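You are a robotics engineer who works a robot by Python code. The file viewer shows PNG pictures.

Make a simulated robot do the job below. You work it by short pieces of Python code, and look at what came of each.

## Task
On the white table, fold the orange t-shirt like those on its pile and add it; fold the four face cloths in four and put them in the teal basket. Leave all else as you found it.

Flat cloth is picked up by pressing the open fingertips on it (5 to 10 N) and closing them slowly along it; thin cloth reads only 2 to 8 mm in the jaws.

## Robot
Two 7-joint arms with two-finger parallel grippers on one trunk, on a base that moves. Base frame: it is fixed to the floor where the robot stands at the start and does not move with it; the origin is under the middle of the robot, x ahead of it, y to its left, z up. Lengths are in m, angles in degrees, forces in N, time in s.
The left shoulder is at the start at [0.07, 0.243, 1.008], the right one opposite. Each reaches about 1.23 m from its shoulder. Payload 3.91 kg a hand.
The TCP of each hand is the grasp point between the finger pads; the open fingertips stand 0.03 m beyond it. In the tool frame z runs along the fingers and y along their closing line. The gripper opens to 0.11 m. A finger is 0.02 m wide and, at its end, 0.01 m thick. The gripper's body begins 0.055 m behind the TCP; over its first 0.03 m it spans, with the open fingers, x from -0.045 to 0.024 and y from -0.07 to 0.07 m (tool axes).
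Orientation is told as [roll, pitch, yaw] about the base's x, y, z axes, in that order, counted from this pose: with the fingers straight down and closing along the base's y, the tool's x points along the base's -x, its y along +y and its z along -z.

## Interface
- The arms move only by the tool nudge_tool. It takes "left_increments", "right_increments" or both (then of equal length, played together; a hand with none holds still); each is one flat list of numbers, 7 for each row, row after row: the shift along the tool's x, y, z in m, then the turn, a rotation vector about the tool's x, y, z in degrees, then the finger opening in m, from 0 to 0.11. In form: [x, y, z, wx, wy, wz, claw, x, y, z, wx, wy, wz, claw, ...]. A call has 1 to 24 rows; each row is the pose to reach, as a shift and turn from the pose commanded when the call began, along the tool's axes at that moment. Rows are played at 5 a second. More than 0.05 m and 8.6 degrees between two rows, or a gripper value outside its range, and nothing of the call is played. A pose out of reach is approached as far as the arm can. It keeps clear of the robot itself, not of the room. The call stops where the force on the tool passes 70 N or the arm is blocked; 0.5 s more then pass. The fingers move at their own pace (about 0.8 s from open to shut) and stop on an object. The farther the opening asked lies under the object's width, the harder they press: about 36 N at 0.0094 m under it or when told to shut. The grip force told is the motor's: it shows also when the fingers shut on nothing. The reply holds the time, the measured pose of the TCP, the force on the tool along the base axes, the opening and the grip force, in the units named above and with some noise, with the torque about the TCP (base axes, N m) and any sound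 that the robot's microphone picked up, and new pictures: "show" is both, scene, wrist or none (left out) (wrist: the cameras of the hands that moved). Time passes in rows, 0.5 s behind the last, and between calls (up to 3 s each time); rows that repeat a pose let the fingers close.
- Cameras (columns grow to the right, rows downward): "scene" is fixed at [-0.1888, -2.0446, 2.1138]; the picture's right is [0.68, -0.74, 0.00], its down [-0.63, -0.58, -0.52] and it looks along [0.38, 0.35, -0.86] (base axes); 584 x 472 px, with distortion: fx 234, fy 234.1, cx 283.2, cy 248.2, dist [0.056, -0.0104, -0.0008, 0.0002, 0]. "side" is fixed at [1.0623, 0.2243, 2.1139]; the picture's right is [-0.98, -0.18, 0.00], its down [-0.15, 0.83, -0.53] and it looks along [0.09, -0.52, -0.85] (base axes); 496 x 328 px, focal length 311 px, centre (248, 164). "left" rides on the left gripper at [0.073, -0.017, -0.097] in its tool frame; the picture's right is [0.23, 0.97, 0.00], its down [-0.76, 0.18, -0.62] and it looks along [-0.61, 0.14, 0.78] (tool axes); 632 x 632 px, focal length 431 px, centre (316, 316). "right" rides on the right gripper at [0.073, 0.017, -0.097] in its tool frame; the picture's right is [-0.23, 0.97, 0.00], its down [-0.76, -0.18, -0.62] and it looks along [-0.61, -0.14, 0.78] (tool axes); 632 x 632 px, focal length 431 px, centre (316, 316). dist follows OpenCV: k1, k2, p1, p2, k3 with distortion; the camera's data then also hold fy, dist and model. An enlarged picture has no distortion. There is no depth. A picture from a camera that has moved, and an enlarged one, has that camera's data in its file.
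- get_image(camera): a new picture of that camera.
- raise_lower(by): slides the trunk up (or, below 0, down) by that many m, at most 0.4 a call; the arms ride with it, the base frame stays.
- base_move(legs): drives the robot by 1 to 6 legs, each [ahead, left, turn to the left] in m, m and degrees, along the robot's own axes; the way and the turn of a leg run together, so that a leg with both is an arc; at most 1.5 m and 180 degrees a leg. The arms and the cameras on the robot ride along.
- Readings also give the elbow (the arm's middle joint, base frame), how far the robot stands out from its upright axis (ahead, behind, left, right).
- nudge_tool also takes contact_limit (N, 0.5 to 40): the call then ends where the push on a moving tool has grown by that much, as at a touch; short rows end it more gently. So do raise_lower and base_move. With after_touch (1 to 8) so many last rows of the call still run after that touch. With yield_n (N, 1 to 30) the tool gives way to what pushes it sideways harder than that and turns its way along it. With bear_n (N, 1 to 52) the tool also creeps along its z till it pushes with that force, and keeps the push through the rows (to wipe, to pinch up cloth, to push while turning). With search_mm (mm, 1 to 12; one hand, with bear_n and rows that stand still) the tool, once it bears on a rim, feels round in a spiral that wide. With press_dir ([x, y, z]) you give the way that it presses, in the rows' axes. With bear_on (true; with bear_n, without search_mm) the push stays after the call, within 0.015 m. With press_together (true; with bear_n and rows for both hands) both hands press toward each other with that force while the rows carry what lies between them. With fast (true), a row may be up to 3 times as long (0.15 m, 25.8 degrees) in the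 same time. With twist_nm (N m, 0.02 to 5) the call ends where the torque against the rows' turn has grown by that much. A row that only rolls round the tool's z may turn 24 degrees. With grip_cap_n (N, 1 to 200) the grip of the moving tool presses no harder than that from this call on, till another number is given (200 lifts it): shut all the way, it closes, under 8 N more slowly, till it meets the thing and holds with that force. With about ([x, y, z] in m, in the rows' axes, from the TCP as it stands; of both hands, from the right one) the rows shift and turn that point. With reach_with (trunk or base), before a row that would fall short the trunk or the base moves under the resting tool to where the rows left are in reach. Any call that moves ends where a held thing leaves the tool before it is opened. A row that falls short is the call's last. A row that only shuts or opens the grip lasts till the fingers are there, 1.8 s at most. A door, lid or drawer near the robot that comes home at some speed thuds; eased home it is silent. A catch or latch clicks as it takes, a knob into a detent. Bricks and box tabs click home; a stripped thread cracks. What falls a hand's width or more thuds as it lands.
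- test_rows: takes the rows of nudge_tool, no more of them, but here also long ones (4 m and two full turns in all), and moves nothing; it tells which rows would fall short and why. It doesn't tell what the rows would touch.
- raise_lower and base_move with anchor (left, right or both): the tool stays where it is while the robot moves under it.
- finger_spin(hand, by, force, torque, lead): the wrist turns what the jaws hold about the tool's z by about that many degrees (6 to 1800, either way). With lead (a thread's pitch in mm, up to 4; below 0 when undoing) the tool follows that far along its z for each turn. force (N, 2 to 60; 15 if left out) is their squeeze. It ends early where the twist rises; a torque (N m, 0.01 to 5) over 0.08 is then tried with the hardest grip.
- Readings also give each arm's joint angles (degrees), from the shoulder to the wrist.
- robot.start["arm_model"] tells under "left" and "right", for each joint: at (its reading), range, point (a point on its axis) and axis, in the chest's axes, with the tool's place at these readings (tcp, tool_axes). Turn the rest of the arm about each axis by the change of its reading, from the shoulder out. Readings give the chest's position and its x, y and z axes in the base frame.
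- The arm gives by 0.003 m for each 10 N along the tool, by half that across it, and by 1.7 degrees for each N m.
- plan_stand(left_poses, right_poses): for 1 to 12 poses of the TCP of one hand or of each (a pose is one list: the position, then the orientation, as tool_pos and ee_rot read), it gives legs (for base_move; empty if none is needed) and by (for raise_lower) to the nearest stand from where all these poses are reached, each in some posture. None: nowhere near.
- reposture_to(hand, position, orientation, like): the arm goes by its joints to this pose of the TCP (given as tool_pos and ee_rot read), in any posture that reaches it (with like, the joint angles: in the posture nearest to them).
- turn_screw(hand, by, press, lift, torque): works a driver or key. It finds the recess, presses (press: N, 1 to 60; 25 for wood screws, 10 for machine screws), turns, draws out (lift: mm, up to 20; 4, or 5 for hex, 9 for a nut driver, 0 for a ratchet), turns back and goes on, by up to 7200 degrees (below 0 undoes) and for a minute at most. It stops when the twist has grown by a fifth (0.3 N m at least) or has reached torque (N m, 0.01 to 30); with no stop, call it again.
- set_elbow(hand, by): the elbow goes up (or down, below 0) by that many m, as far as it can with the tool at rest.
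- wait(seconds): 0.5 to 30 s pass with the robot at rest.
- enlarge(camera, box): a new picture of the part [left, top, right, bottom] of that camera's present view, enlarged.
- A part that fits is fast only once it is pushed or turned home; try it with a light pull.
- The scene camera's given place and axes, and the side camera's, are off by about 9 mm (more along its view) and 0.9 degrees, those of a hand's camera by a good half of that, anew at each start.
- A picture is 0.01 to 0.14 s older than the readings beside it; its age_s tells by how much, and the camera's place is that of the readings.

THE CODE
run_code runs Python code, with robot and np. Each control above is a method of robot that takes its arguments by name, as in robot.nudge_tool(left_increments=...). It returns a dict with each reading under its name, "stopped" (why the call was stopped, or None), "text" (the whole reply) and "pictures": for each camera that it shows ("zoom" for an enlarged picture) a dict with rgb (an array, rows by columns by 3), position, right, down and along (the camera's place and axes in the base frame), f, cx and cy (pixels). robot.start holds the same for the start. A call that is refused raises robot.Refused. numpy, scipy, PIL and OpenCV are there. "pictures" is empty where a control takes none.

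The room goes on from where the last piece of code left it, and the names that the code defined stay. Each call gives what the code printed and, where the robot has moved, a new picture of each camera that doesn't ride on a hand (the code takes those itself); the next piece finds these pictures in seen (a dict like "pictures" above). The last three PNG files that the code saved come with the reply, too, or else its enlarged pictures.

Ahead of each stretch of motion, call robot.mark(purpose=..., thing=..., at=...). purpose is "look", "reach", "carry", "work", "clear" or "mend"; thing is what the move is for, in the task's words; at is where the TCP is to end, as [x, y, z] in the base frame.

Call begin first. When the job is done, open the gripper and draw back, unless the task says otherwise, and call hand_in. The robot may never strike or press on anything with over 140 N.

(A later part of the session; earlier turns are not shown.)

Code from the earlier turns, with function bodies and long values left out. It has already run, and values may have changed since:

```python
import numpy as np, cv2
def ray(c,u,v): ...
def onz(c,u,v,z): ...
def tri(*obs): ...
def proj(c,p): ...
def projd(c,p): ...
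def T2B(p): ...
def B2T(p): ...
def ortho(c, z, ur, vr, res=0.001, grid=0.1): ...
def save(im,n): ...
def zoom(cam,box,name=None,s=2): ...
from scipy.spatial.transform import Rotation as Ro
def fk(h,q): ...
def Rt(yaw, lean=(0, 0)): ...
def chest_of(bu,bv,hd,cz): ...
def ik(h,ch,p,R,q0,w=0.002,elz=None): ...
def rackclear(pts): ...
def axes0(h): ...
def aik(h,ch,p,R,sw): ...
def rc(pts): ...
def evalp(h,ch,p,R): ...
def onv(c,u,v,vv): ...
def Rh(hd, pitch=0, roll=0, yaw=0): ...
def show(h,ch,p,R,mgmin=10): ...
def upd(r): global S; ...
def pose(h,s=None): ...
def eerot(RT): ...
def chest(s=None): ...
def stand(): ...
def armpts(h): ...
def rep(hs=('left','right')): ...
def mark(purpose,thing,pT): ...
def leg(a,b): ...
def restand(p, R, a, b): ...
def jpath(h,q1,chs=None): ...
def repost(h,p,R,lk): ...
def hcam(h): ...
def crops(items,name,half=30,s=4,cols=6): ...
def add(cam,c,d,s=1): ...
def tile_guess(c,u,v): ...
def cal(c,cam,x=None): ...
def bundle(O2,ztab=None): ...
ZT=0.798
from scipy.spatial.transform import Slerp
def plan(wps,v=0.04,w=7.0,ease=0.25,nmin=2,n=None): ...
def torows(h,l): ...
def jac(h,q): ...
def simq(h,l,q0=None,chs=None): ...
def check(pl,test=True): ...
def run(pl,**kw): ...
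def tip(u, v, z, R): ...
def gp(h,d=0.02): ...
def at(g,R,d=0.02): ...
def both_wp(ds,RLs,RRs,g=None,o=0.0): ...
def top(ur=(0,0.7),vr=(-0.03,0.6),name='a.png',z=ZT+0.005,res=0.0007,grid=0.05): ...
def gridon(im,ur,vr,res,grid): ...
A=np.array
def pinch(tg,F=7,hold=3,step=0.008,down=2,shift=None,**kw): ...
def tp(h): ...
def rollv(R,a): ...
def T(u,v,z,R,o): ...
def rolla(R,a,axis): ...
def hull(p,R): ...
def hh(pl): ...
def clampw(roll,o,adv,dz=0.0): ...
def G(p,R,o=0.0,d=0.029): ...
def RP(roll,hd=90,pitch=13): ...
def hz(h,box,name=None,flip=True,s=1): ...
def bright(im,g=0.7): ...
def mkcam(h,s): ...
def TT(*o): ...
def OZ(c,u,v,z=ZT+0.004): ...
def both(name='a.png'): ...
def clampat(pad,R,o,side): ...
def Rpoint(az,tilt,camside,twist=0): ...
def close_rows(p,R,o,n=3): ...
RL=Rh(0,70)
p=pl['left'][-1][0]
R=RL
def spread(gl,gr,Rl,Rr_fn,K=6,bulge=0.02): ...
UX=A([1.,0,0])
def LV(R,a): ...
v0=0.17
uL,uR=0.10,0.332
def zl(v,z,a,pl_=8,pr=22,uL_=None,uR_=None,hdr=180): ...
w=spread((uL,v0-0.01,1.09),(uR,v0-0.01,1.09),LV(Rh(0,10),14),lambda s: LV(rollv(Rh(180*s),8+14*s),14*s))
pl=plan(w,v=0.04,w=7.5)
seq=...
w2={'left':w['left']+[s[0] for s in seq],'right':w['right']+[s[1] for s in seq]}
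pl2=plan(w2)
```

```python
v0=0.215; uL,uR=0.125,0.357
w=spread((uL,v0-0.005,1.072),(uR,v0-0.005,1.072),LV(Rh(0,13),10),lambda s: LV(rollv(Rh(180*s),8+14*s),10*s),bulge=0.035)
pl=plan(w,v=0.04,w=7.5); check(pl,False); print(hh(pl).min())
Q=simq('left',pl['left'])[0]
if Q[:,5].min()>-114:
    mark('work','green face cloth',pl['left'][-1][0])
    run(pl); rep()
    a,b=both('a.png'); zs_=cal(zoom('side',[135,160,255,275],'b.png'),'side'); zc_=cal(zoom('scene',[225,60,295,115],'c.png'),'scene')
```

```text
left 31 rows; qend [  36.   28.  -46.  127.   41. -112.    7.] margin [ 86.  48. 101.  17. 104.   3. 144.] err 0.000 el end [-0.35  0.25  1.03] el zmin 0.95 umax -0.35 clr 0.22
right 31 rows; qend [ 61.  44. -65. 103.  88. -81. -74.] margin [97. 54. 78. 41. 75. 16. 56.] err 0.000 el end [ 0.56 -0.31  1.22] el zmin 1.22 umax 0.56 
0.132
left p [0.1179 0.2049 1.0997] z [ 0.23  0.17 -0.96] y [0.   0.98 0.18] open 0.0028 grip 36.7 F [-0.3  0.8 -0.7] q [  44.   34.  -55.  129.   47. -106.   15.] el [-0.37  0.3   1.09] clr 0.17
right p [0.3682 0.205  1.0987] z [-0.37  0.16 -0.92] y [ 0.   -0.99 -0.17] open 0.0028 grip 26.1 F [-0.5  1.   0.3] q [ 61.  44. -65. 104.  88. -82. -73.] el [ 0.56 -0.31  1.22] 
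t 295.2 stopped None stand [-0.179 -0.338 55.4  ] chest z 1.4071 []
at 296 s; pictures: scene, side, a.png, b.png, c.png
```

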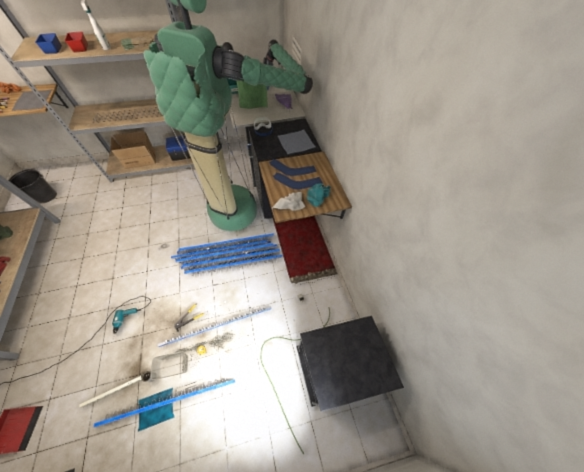

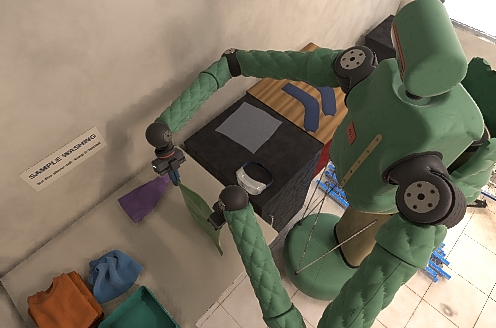

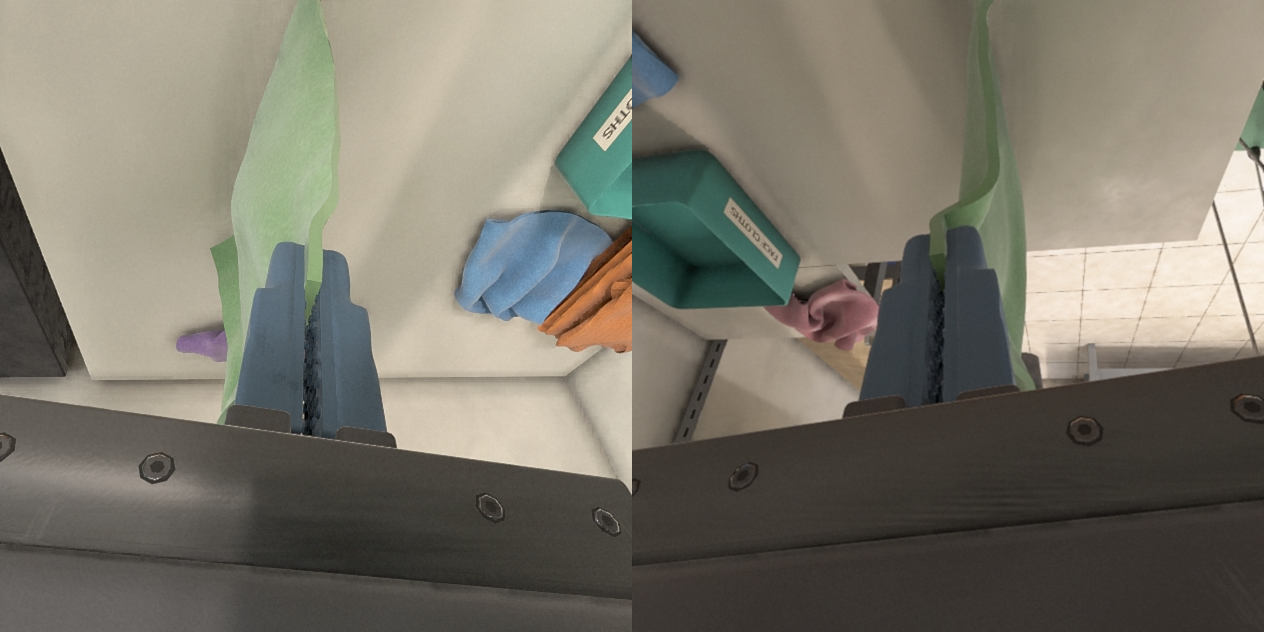

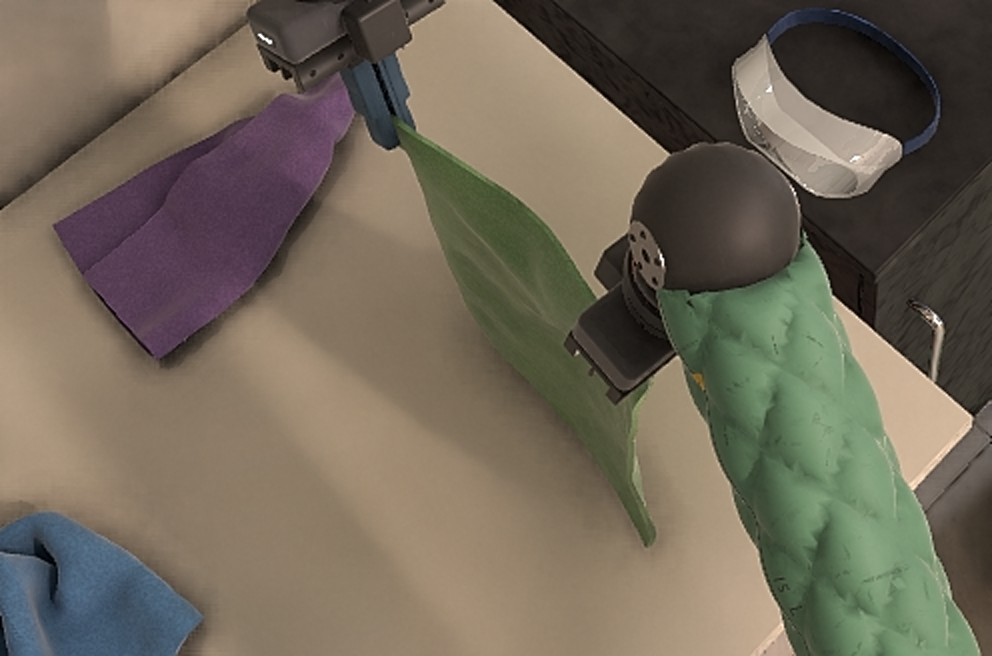

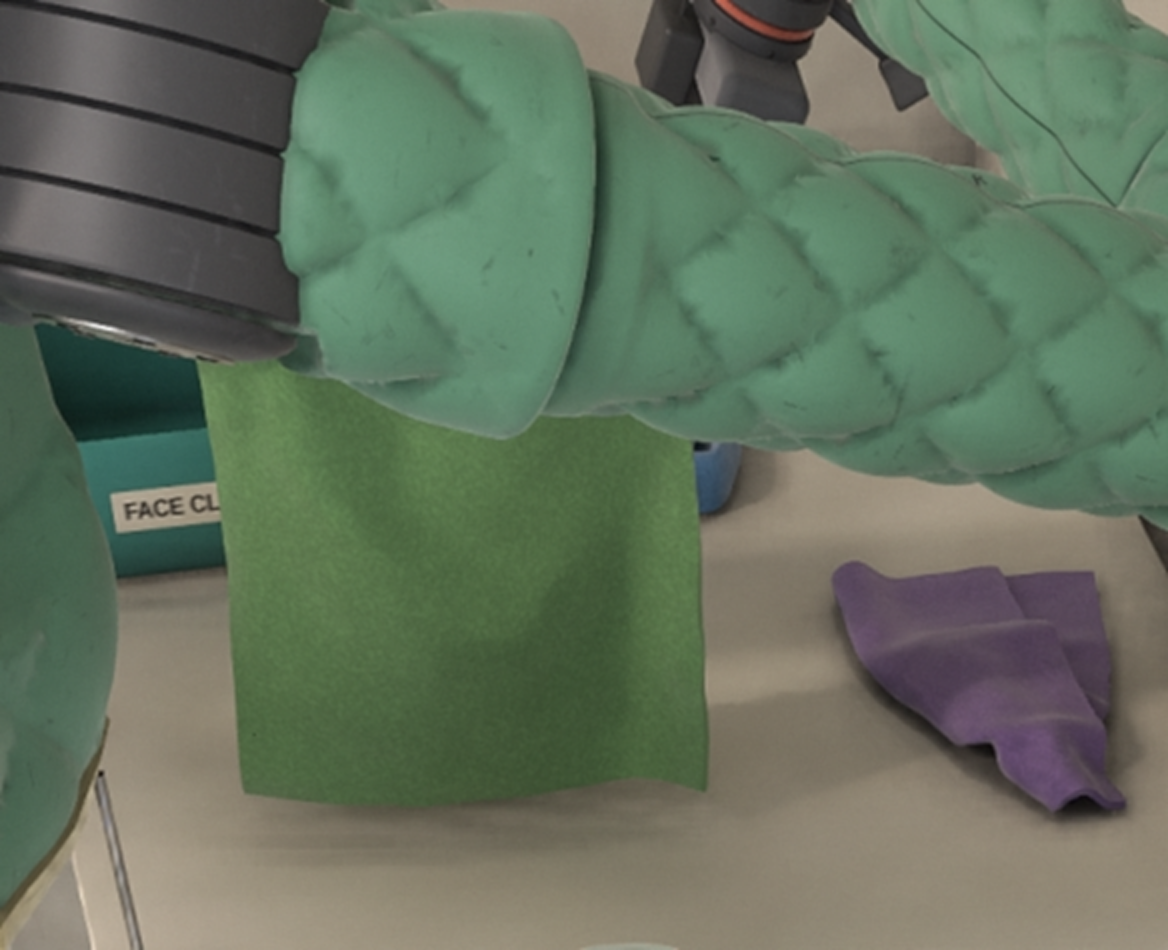

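```python
print(TT((zs_,650/2,545/2),(zc_,245/2,793/2)), TT((a,211,248),(zc_,707/2,790/2)))
uL,uR=0.122,0.359
seq=[zl(v0+0.03,ZT+0.225,6,10),zl(v0+0.16,ZT+0.112,0,8)]
pl=plan({'left':[s[0] for s in seq],'right':[s[1] for s in seq]},v=0.022); check(pl)
```

```text
(array([0.1016, 0.2408, 0.8205]), [0.001, 0.001]) (array([0.3619, 0.184 , 0.8208]), [0.0004, 0.0004])
left 14 rows; qend [ 41.  36. -54. 101.  54. -90.  -6.] margin [107.  57.  92.  17. 110.  10. 158.] err 0.000 el end [-0.4   0.29  1.08] el zmin 1.08 umax -0.37 clr 0.15
right 14 rows; qend [ 62.  21. -72.  64.  86. -83. -87.] margin [108.  44.  75.  42.  76.  32.  85.] err 0.000 el end [ 0.46 -0.12  1.17] el zmin 1.17 umax 0.56 
every row is in reach
at 296 s; pictures: scene, side
```

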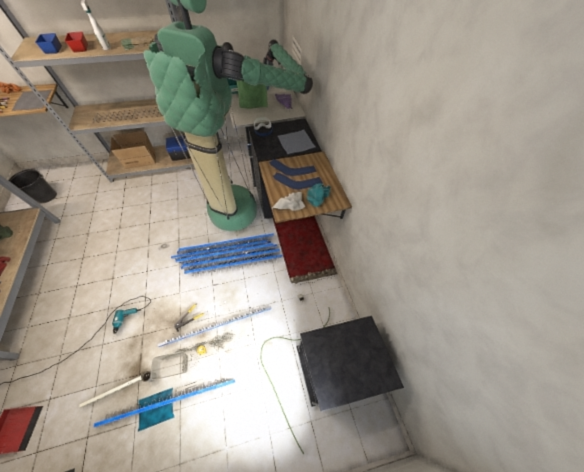

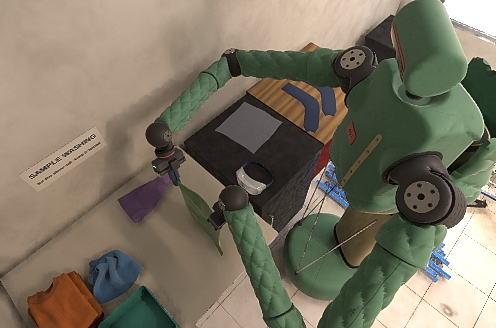

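```python
seq=[zl(v0+0.012,ZT+0.25,8,12),zl(v0+0.075,ZT+0.213,3,10),zl(v0+0.19,ZT+0.115,0,8)]
pl=plan({'left':[s[0] for s in seq],'right':[s[1] for s in seq]},v=0.022); check(pl,False)
mark('work','green face cloth',pl['left'][-1][0])
run(pl); rep()
a,b=both('a.png'); zs_=cal(zoom('side',[125,170,245,285],'b.png'),'side'); zc_=cal(zoom('scene',[225,60,295,115],'c.png'),'scene')
```

```text
left 15 rows; qend [ 42.  36. -53.  97.  55. -90.  -9.] margin [108.  57.  92.  17. 109.  10. 158.] err 0.000 el end [-0.39  0.3   1.08] el zmin 1.08 umax -0.37 clr 0.14
right 15 rows; qend [ 63.  17. -72.  58.  86. -83. -89.] margin [107.  40.  75.  42.  76.  30.  83.] err 0.000 el end [ 0.44 -0.09  1.18] el zmin 1.18 umax 0.56 
left p [0.1175 0.4054 0.942 ] z [ 0.14  0.   -0.99] y [0. 1. 0.] open 0.0028 grip 35.9 F [-0.1  0.3 -0.7] q [ 44.  38. -56.  99.  56. -88.  -7.] el [-0.4   0.31  1.1 ] clr 0.13
right p [0.3695 0.4063 0.9396] z [-0.38  0.   -0.93] y [-0. -1.  0.] open 0.0028 grip 26.0 F [-0.5  1.   0.6] q [ 63.  18. -72.  61.  85. -83. -88.] el [ 0.44 -0.1   1.18] 
t 299.9 stopped None stand [-0.179 -0.338 55.5  ] chest z 1.4077 []
at 300 s; pictures: scene, side, a.png, b.png, c.png
```

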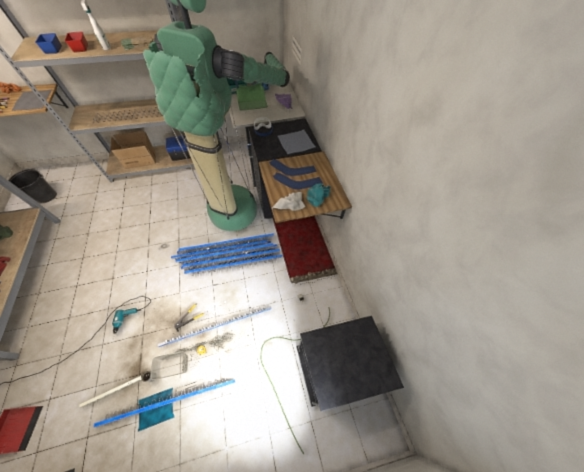

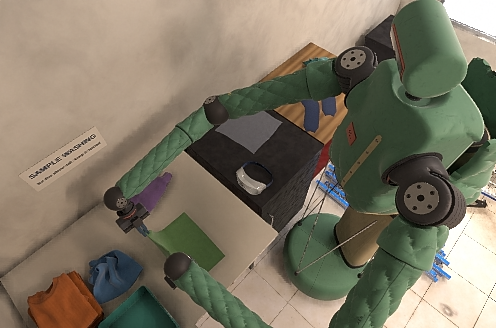

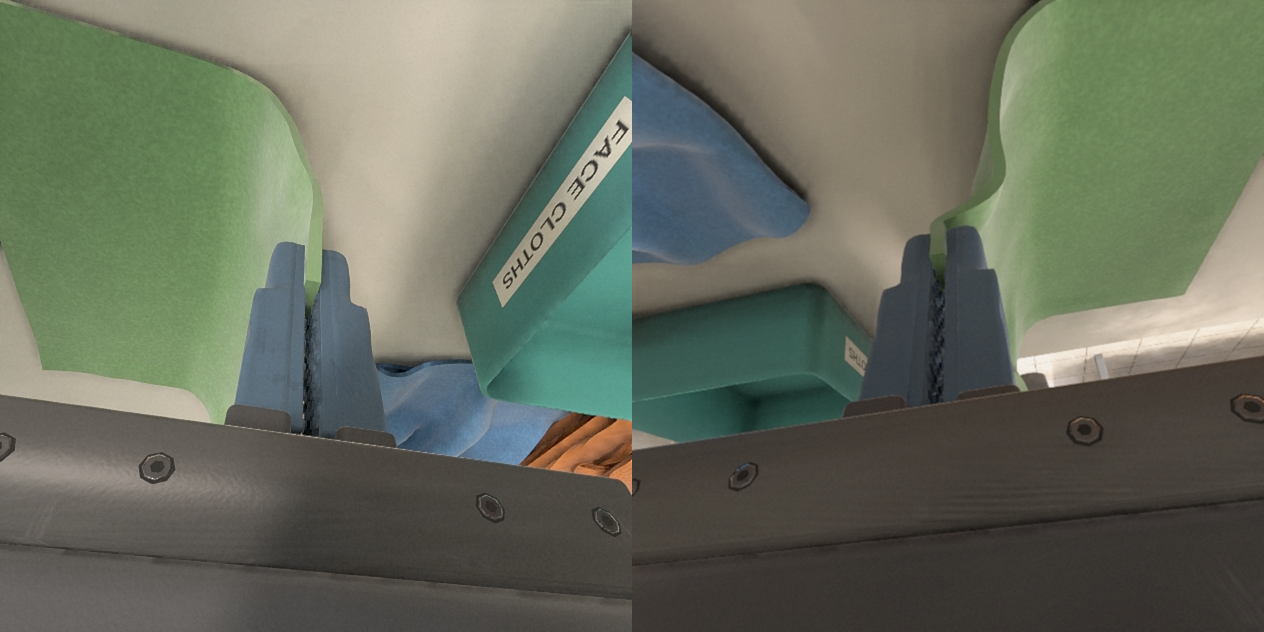

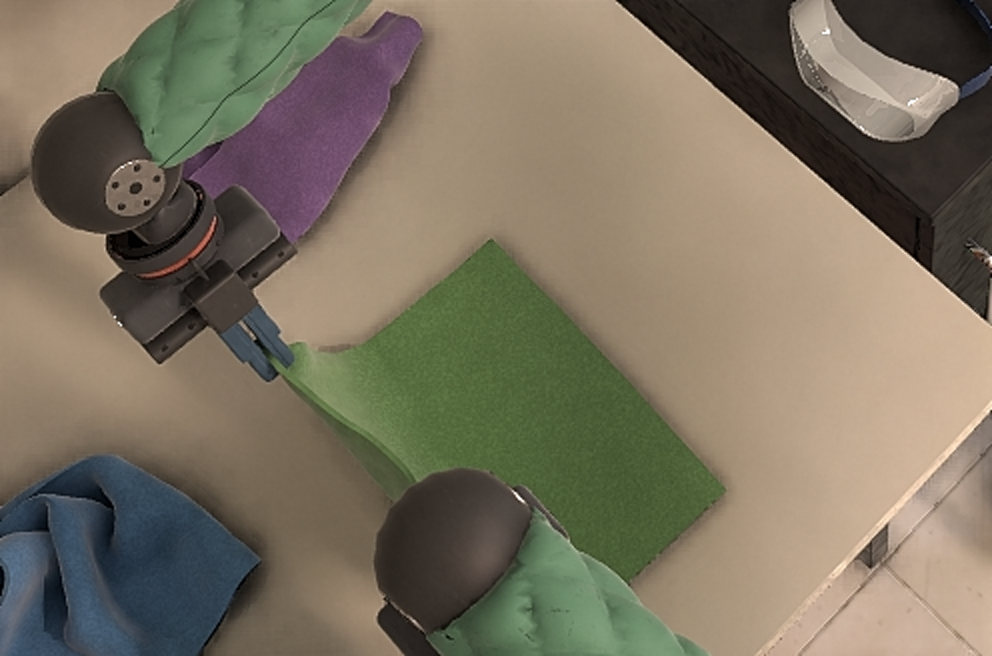

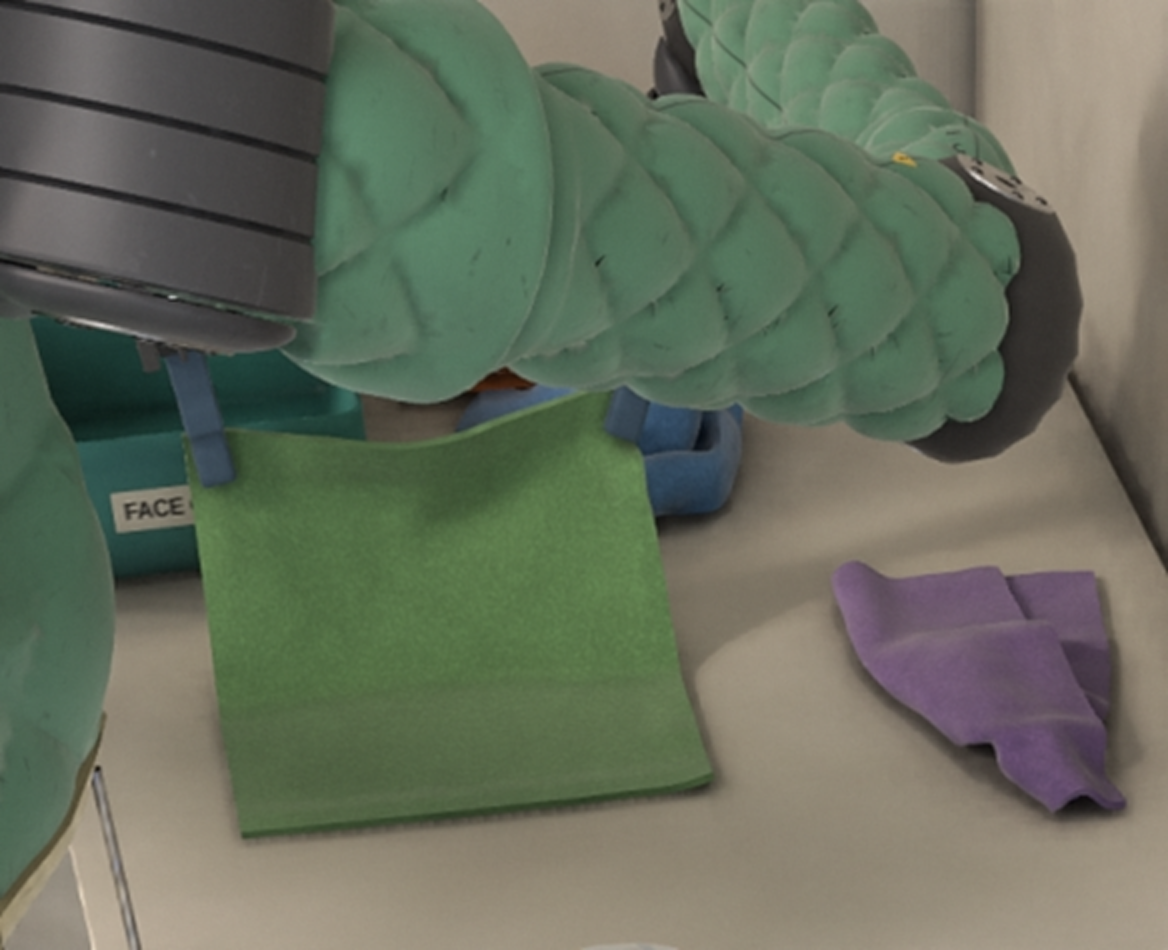

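```python
cD=OZ(zs_,726/2,489/2); cC=OZ(zs_,492/2,238/2); print(cD,cC,np.linalg.norm(cD-cC))
print(OZ(b,1186-632,293),OZ(a,42,369), TT((zs_,726/2,489/2),(zc_,242/2,834/2),(b,1186-632,293)),TT((zs_,492/2,238/2),(zc_,712/2,777/2),(a,42,369)))
za=hz('left',[260,220,370,330]); zb=hz('right',[250,200,360,310]); save(bright(np.hstack([za['rgb'],zb['rgb']]),0.8),'a.png')
```

```text
[0.097  0.2289 0.802 ] [0.3774 0.2219 0.802 ] 0.2804873615691088
[0.0952 0.2246 0.802 ] [0.3831 0.218  0.802 ] (array([0.0962, 0.2275, 0.8037]), [0.0016, 0.0017, 0.0024]) (array([0.3732, 0.2227, 0.8079]), [0.0013, 0.0015, 0.0003])
at 300 s; pictures: a.png
```

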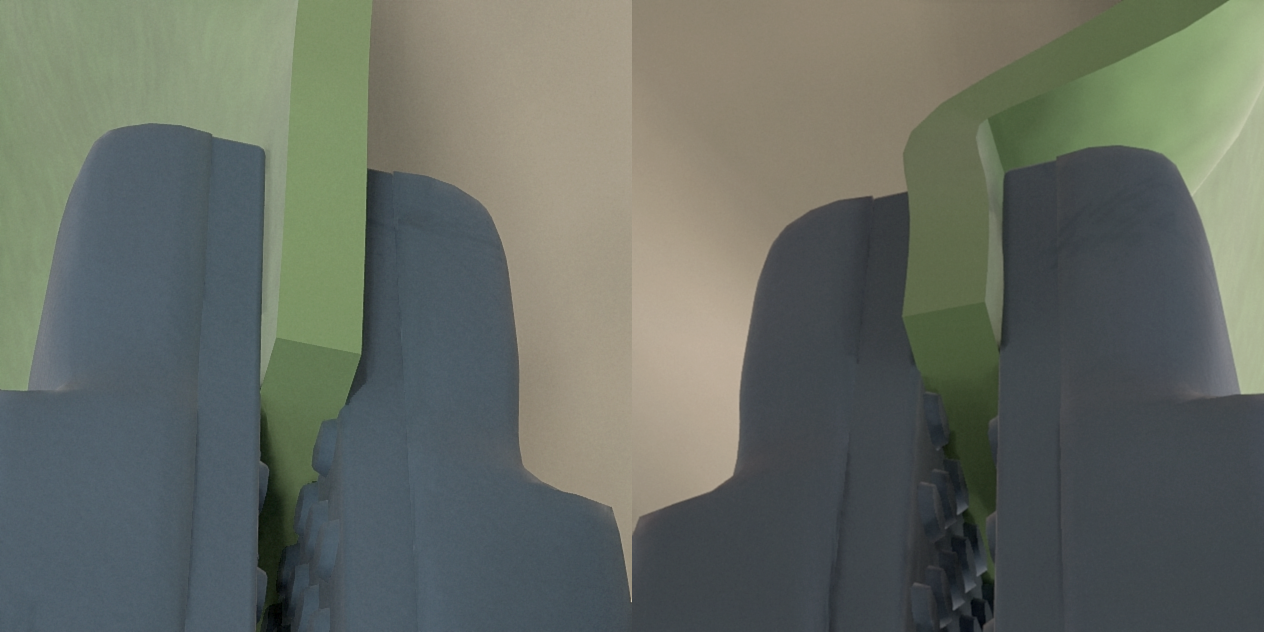

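```python
def intool(h,c,u,v,y=0.0):
    o,d=ray(c,u,v); o2=B2T(o); d2=B2T(o+d)-o2; p,R=pose(h); ol=R.T@(o2-p); dl=R.T@d2
    return (ol+dl*(y-ol[1])/dl[1]).round(4)
print(intool('left',za,318,346),intool('right',zb,945-632,310))
print(intool('left',za,335,0),intool('right',zb,945-632,130))
cD=A([0.0962,0.2275]); cC=A([0.374,0.2225])
def zl2(dv,z,a,pl_=4,pr=6):
    return G((cD[0]+0.017,cD[1]+dv,z),LV(Rh(0,pl_),a)),G((cC[0]-0.016,cC[1]+dv,z),LV(rollv(Rh(180),pr),a))
seq=[zl2(0.125,ZT+0.095,18,6,14),zl2(0.065,ZT+0.06,40),zl2(0.026,ZT+0.024,55)]
pl=plan({'left':[s[0] for s in seq],'right':[s[1] for s in seq]},v=0.022,w=6); check(pl)
for h in pl: print(hull(*pl[h][-1][:2])[:,2].min())
```

```text
[0.015 0.    0.002] [0.0062 0.     0.0201]
[0.0201 0.     0.0292] [0.0083 0.     0.0382]
left 13 rows; qend [  38.   30.  -85.  109.  -12. -102.   18.] margin [104.  53.  62.  32. 109.  13. 154.] err 0.000 el end [-0.36  0.25  1.02] el zmin 1.02 umax -0.36 clr 0.13
right 13 rows; qend [ 34.  43. -65.  98.  32. -24. -66.] margin [100.  42.  75.  45.  79.  33.  84.] err 0.000 el end [ 0.49 -0.4   1.07] el zmin 1.07 umax 0.51 
every row is in reach
0.7800701118563448
0.7798724128263489
at 300 s; pictures: scene, side
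```

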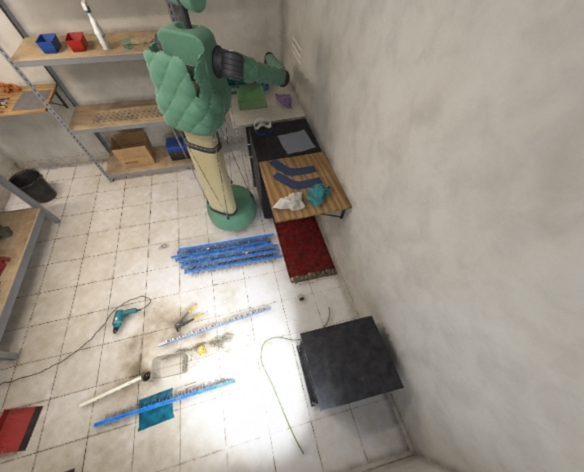

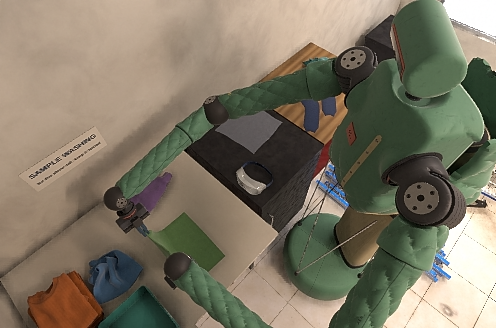

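```python
def zl2(dv,z,a,pl_=4,pr=6):
    return G((cD[0]+0.016,cD[1]+dv,z),LV(Rh(0,pl_),a)),G((cC[0]-0.015,cC[1]+dv-0.005,z),LV(rollv(Rh(180),pr),a))
seq=[zl2(0.125,ZT+0.095,15,6,14),zl2(0.065,ZT+0.06,32),zl2(0.026,ZT+0.026,42)]
pl=plan({'left':[s[0] for s in seq],'right':[s[1] for s in seq]},v=0.022,w=6); check(pl,False)
zm=min(hull(*pl[h][-1][:2])[:,2].min() for h in pl); print(zm)
if zm>ZT+0.005:
    mark('work','green face cloth',pl['left'][-1][0])
    run(pl); rep()
    a,b=both('a.png'); zs_=cal(zoom('side',[135,185,245,285],'b.png'),'side'); zc_=cal(zoom('scene',[225,70,295,125],'c.png'),'scene')
```

```text
left 12 rows; qend [ 37.  32. -79. 111.   1. -98.  16.] margin [103.  55.  68.  32. 109.  17. 156.] err 0.000 el end [-0.38  0.26  1.03] el zmin 1.03 umax -0.38 clr 0.13
right 12 rows; qend [ 41.  43. -71.  99.  43. -37. -68.] margin [107.  42.  74.  45.  79.  33.  84.] err 0.000 el end [ 0.51 -0.37  1.1 ] el zmin 1.10 umax 0.51 
0.7890275980157655
at 300 s; pictures: none, as the robot has not moved
```

```python
def body(p,R): return hull(p,R)[np.r_[0:38,56:len(hull(p,R))]]
print([body(*pl[h][-1][:2])[:,2].min().round(3) for h in pl])
mark('work','green face cloth',pl['left'][-1][0])
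run(pl); rep()
a,b=both('a.png'); zs_=cal(zoom('side',[135,185,245,285],'b.png'),'side'); zc_=cal(zoom('scene',[225,70,295,125],'c.png'),'scene')
```

```text
[np.float64(0.838), np.float64(0.837)]
left p [0.1109 0.2342 0.8462] z [ 0.07  0.67 -0.74] y [0.   0.75 0.67] open 0.0028 grip 35.8 F [-0.4  0.9  0.1] q [ 37.  32. -79. 112.   1. -98.  16.] el [-0.38  0.25  1.03] clr 0.22
right p [0.3619 0.2232 0.8454] z [-0.11  0.66 -0.74] y [-0.   -0.74 -0.67] open 0.0028 grip 26.3 F [-0.6  0.8  0.1] q [ 41.  44. -71. 100.  42. -38. -67.] el [ 0.51 -0.38  1.1 ] 
t 303.8 stopped None stand [-0.179 -0.338 55.4  ] chest z 1.4087 []
at 304 s; pictures: scene, side, a.png, b.png, c.png
```

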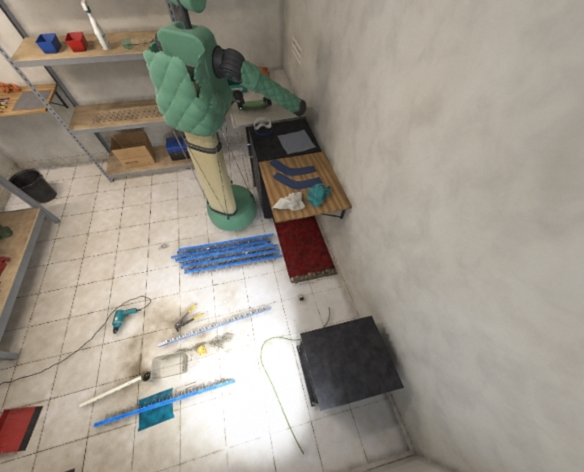

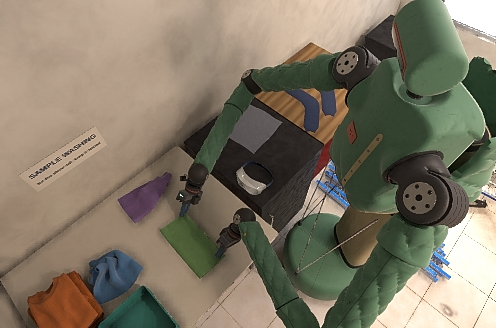

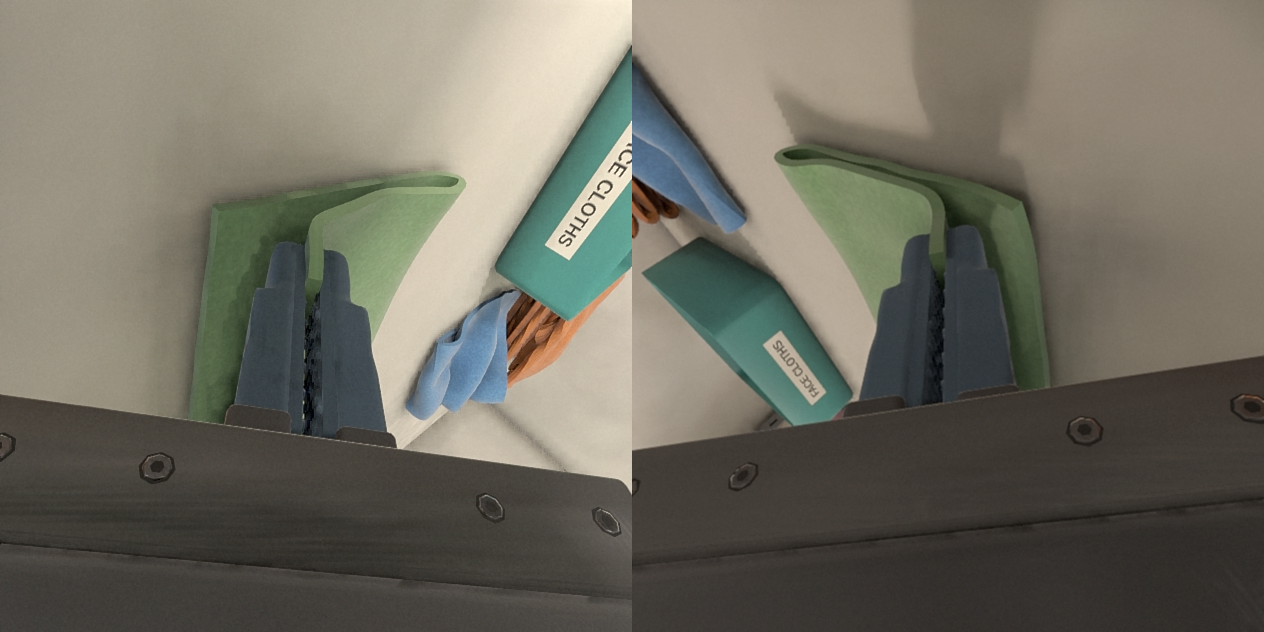

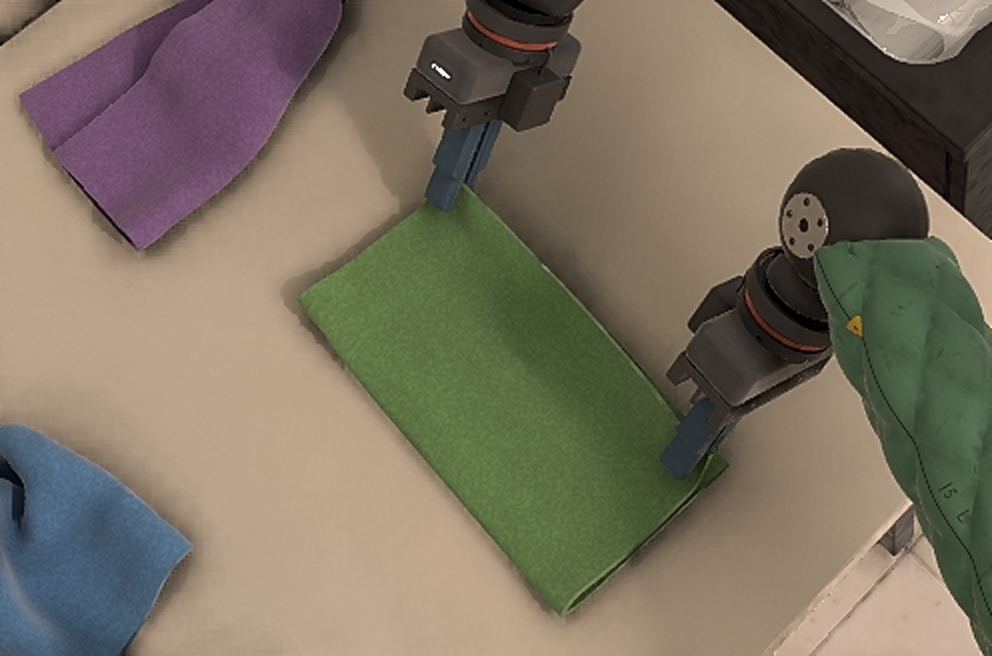

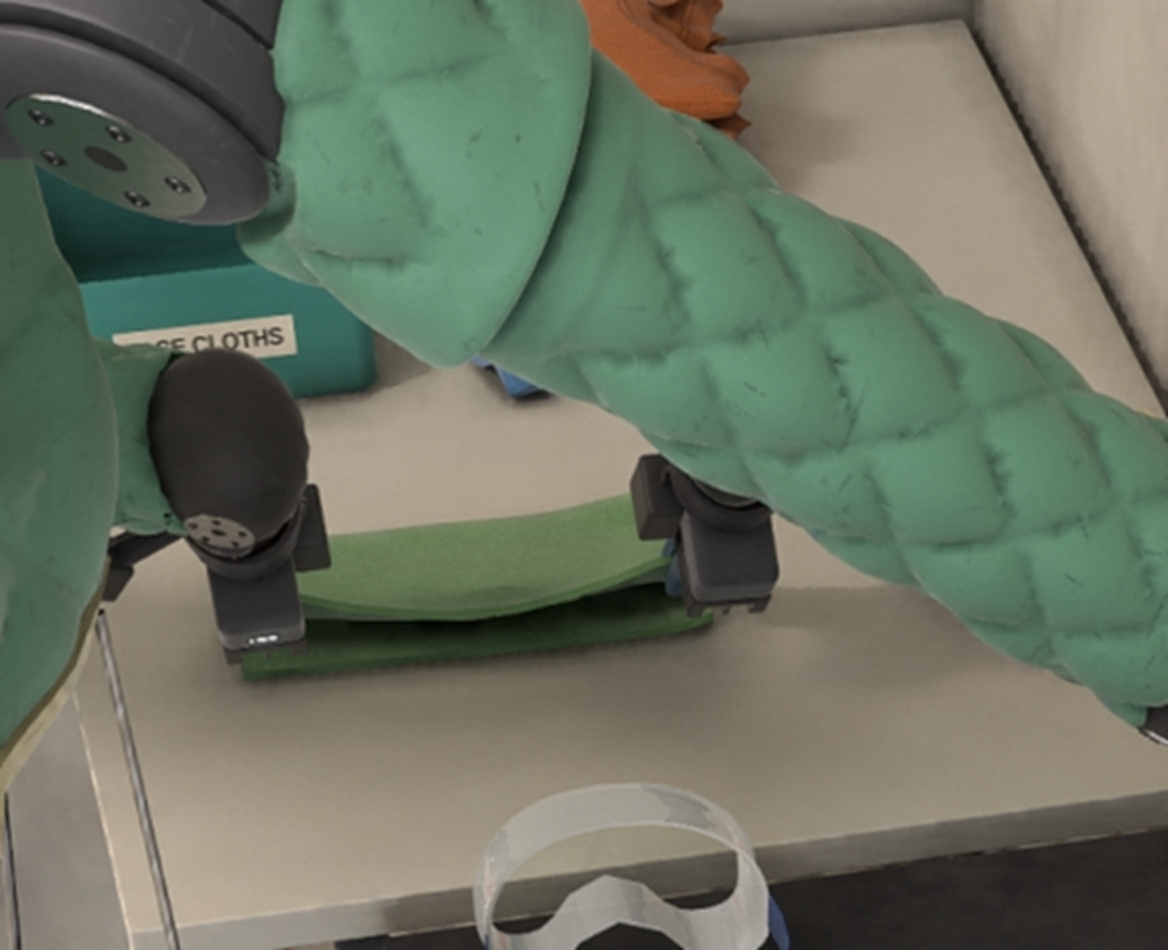

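```python
print(OZ(zs_,563/2,614/2,ZT+0.008),OZ(zs_,300/2,298/2,ZT+0.008),OZ(zs_,727/2,467/2))
pL,RL=pl['left'][-1][:2]; pR,RR=pl['right'][-1][:2]
w={'left':[(pL,RL,0.016),(pL-RL[:,2]*0.012,RL,0.018),(pL-RL[:,2]*0.045,RL,0.022),G((0.04,0.22,0.89),LV(Rh(0,18),22),0.04),G((-0.05,0.26,0.90),LV(Rh(0,30),5),0.06)],
   'right':[(pR,RR,0.016),(pR-RR[:,2]*0.012,RR,0.018),(pR-RR[:,2]*0.045,RR,0.022),G((0.35,0.24,0.875),LV(Rh(140),20),0.045),G((0.338,0.292,0.85),Rh(90),0.06)]}
pl=plan(w,v=0.035,w=7.5); check(pl); print(hh(pl).min())
mark('clear','green face cloth',pl['right'][-1][0])
run(pl); rep()
a,b=both('a.png'); t_=top((0.03,0.45),(0.15,0.45),'b.png',z=ZT+0.008,res=0.0005)
```

```text
[0.1013 0.3642 0.806 ] [0.3824 0.3538 0.806 ] [0.0958 0.2305 0.802 ]
left 20 rows; qend [ 29.  65. -64. 128.  45. -51.   6.] margin [ 95.  55.  68.  15. 119.  13. 156.] err 0.000 el end [-0.65  0.25  1.19] el zmin 1.03 umax -0.38 clr 0.21
right 20 rows; qend [ 44.  22. -57.  83.  47. -94.  12.] margin [107.  45.  76.  39. 117.  21. 104.] err 0.000 el end [ 0.42 -0.2   1.06] el zmin 1.06 umax 0.52 
every row is in reach
0.129
left p [-0.0651  0.2569  0.9237] z [ 0.5   0.08 -0.86] y [-0.01  1.    0.09] open 0.0586 grip 0.0 F [-0.1  0.8 -0.5] q [ 29.  66. -63. 129.  44. -51.   8.] el [-0.66  0.25  1.19] clr 0.22
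right p [0.3375 0.2926 0.8797] z [ 0.01  0.   -1.  ] y [-1.    0.   -0.01] open 0.0586 grip 0.0 F [-0.4  0.2 -0.1] q [ 44.  22. -57.  85.  47. -95.  13.] el [ 0.42 -0.2   1.06] 
t 308.9 stopped None stand [-0.179 -0.338 55.5  ] chest z 1.4078 []
at 309 s; pictures: scene, side, a.png, b.png
```

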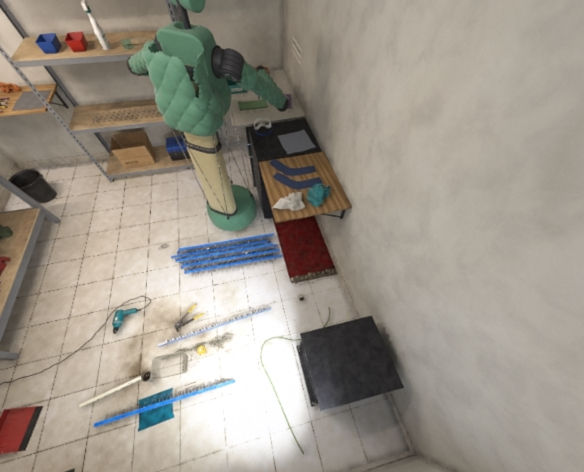

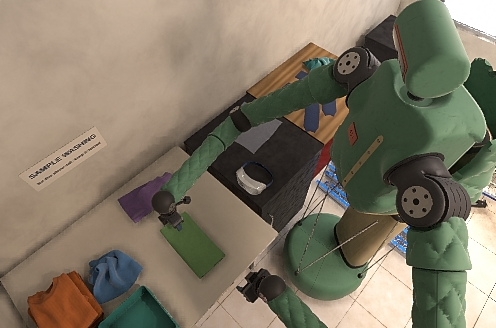

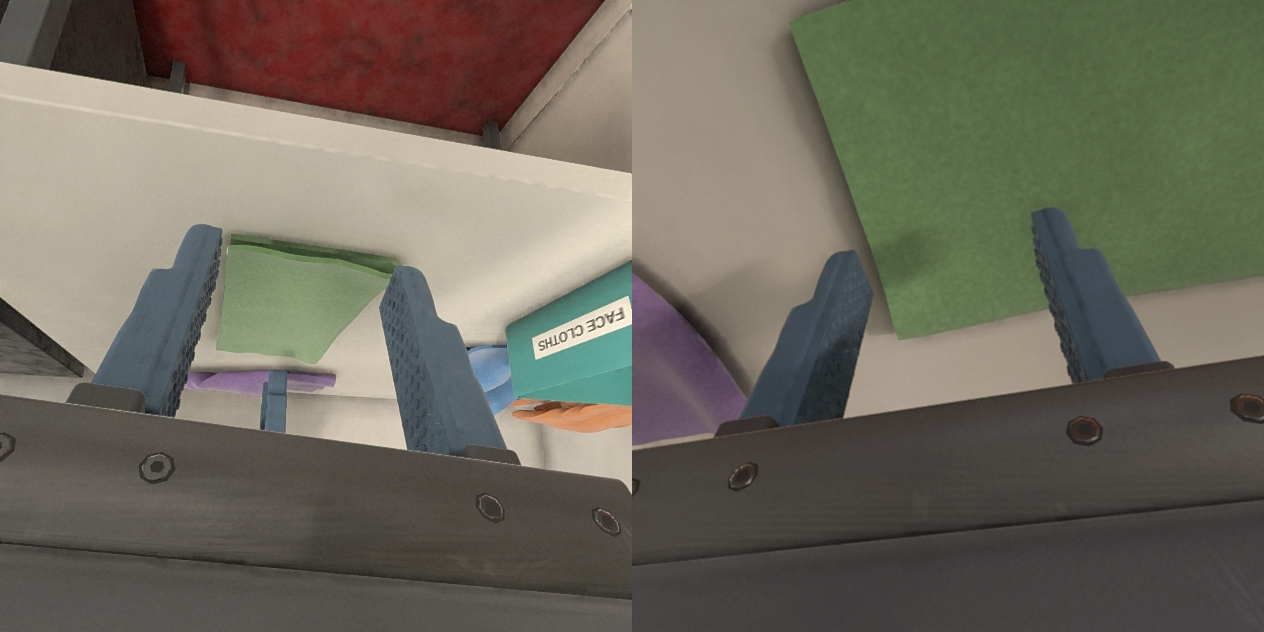

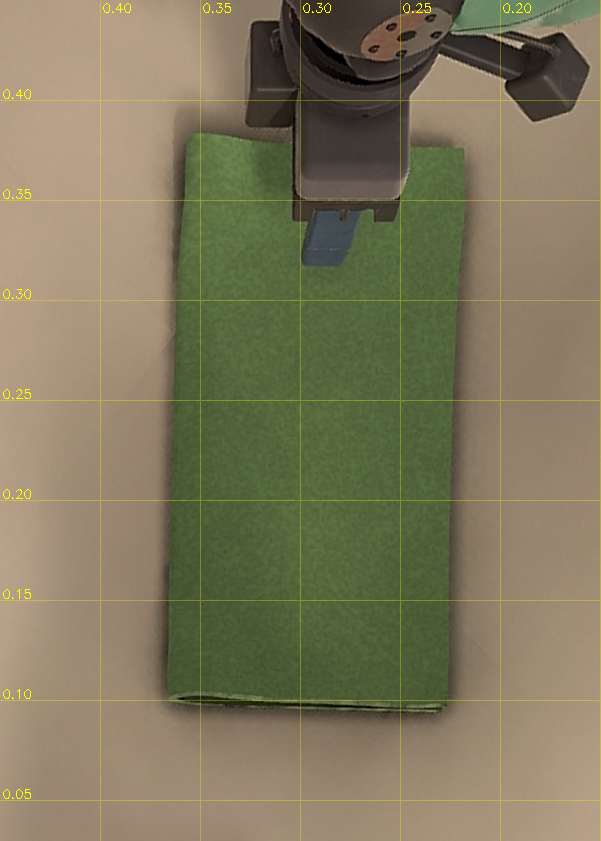

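```python
R=Rh(88.5); pp=tip(0.3375,0.288,ZT+0.010,R)
mark('reach','green face cloth',pp)
r=pinch({'right':(pp,R)},F=8,down=3,shift={'right':(-0.026,0,0)}); rep(['right'])
a,b=both('a.png'); zs_=cal(zoom('side',[135,185,245,285],'b.png'),'side'); zc_=cal(zoom('scene',[225,70,295,125],'c.png'),'scene')
```

```text
right p [0.3123 0.2894 0.8367] z [ 0. -0. -1.] y [-1.    0.03 -0.  ] open 0.0099 grip 34.9 F [2.4 1.3 7.6] q [ 42.  21. -58.  83.  44. -92.  15.] el [ 0.4  -0.21  1.04] 
t 312.4 stopped None stand [-0.179 -0.338 55.5  ] chest z 1.4079 []
at 312 s; pictures: scene, side, a.png, b.png, c.png
```

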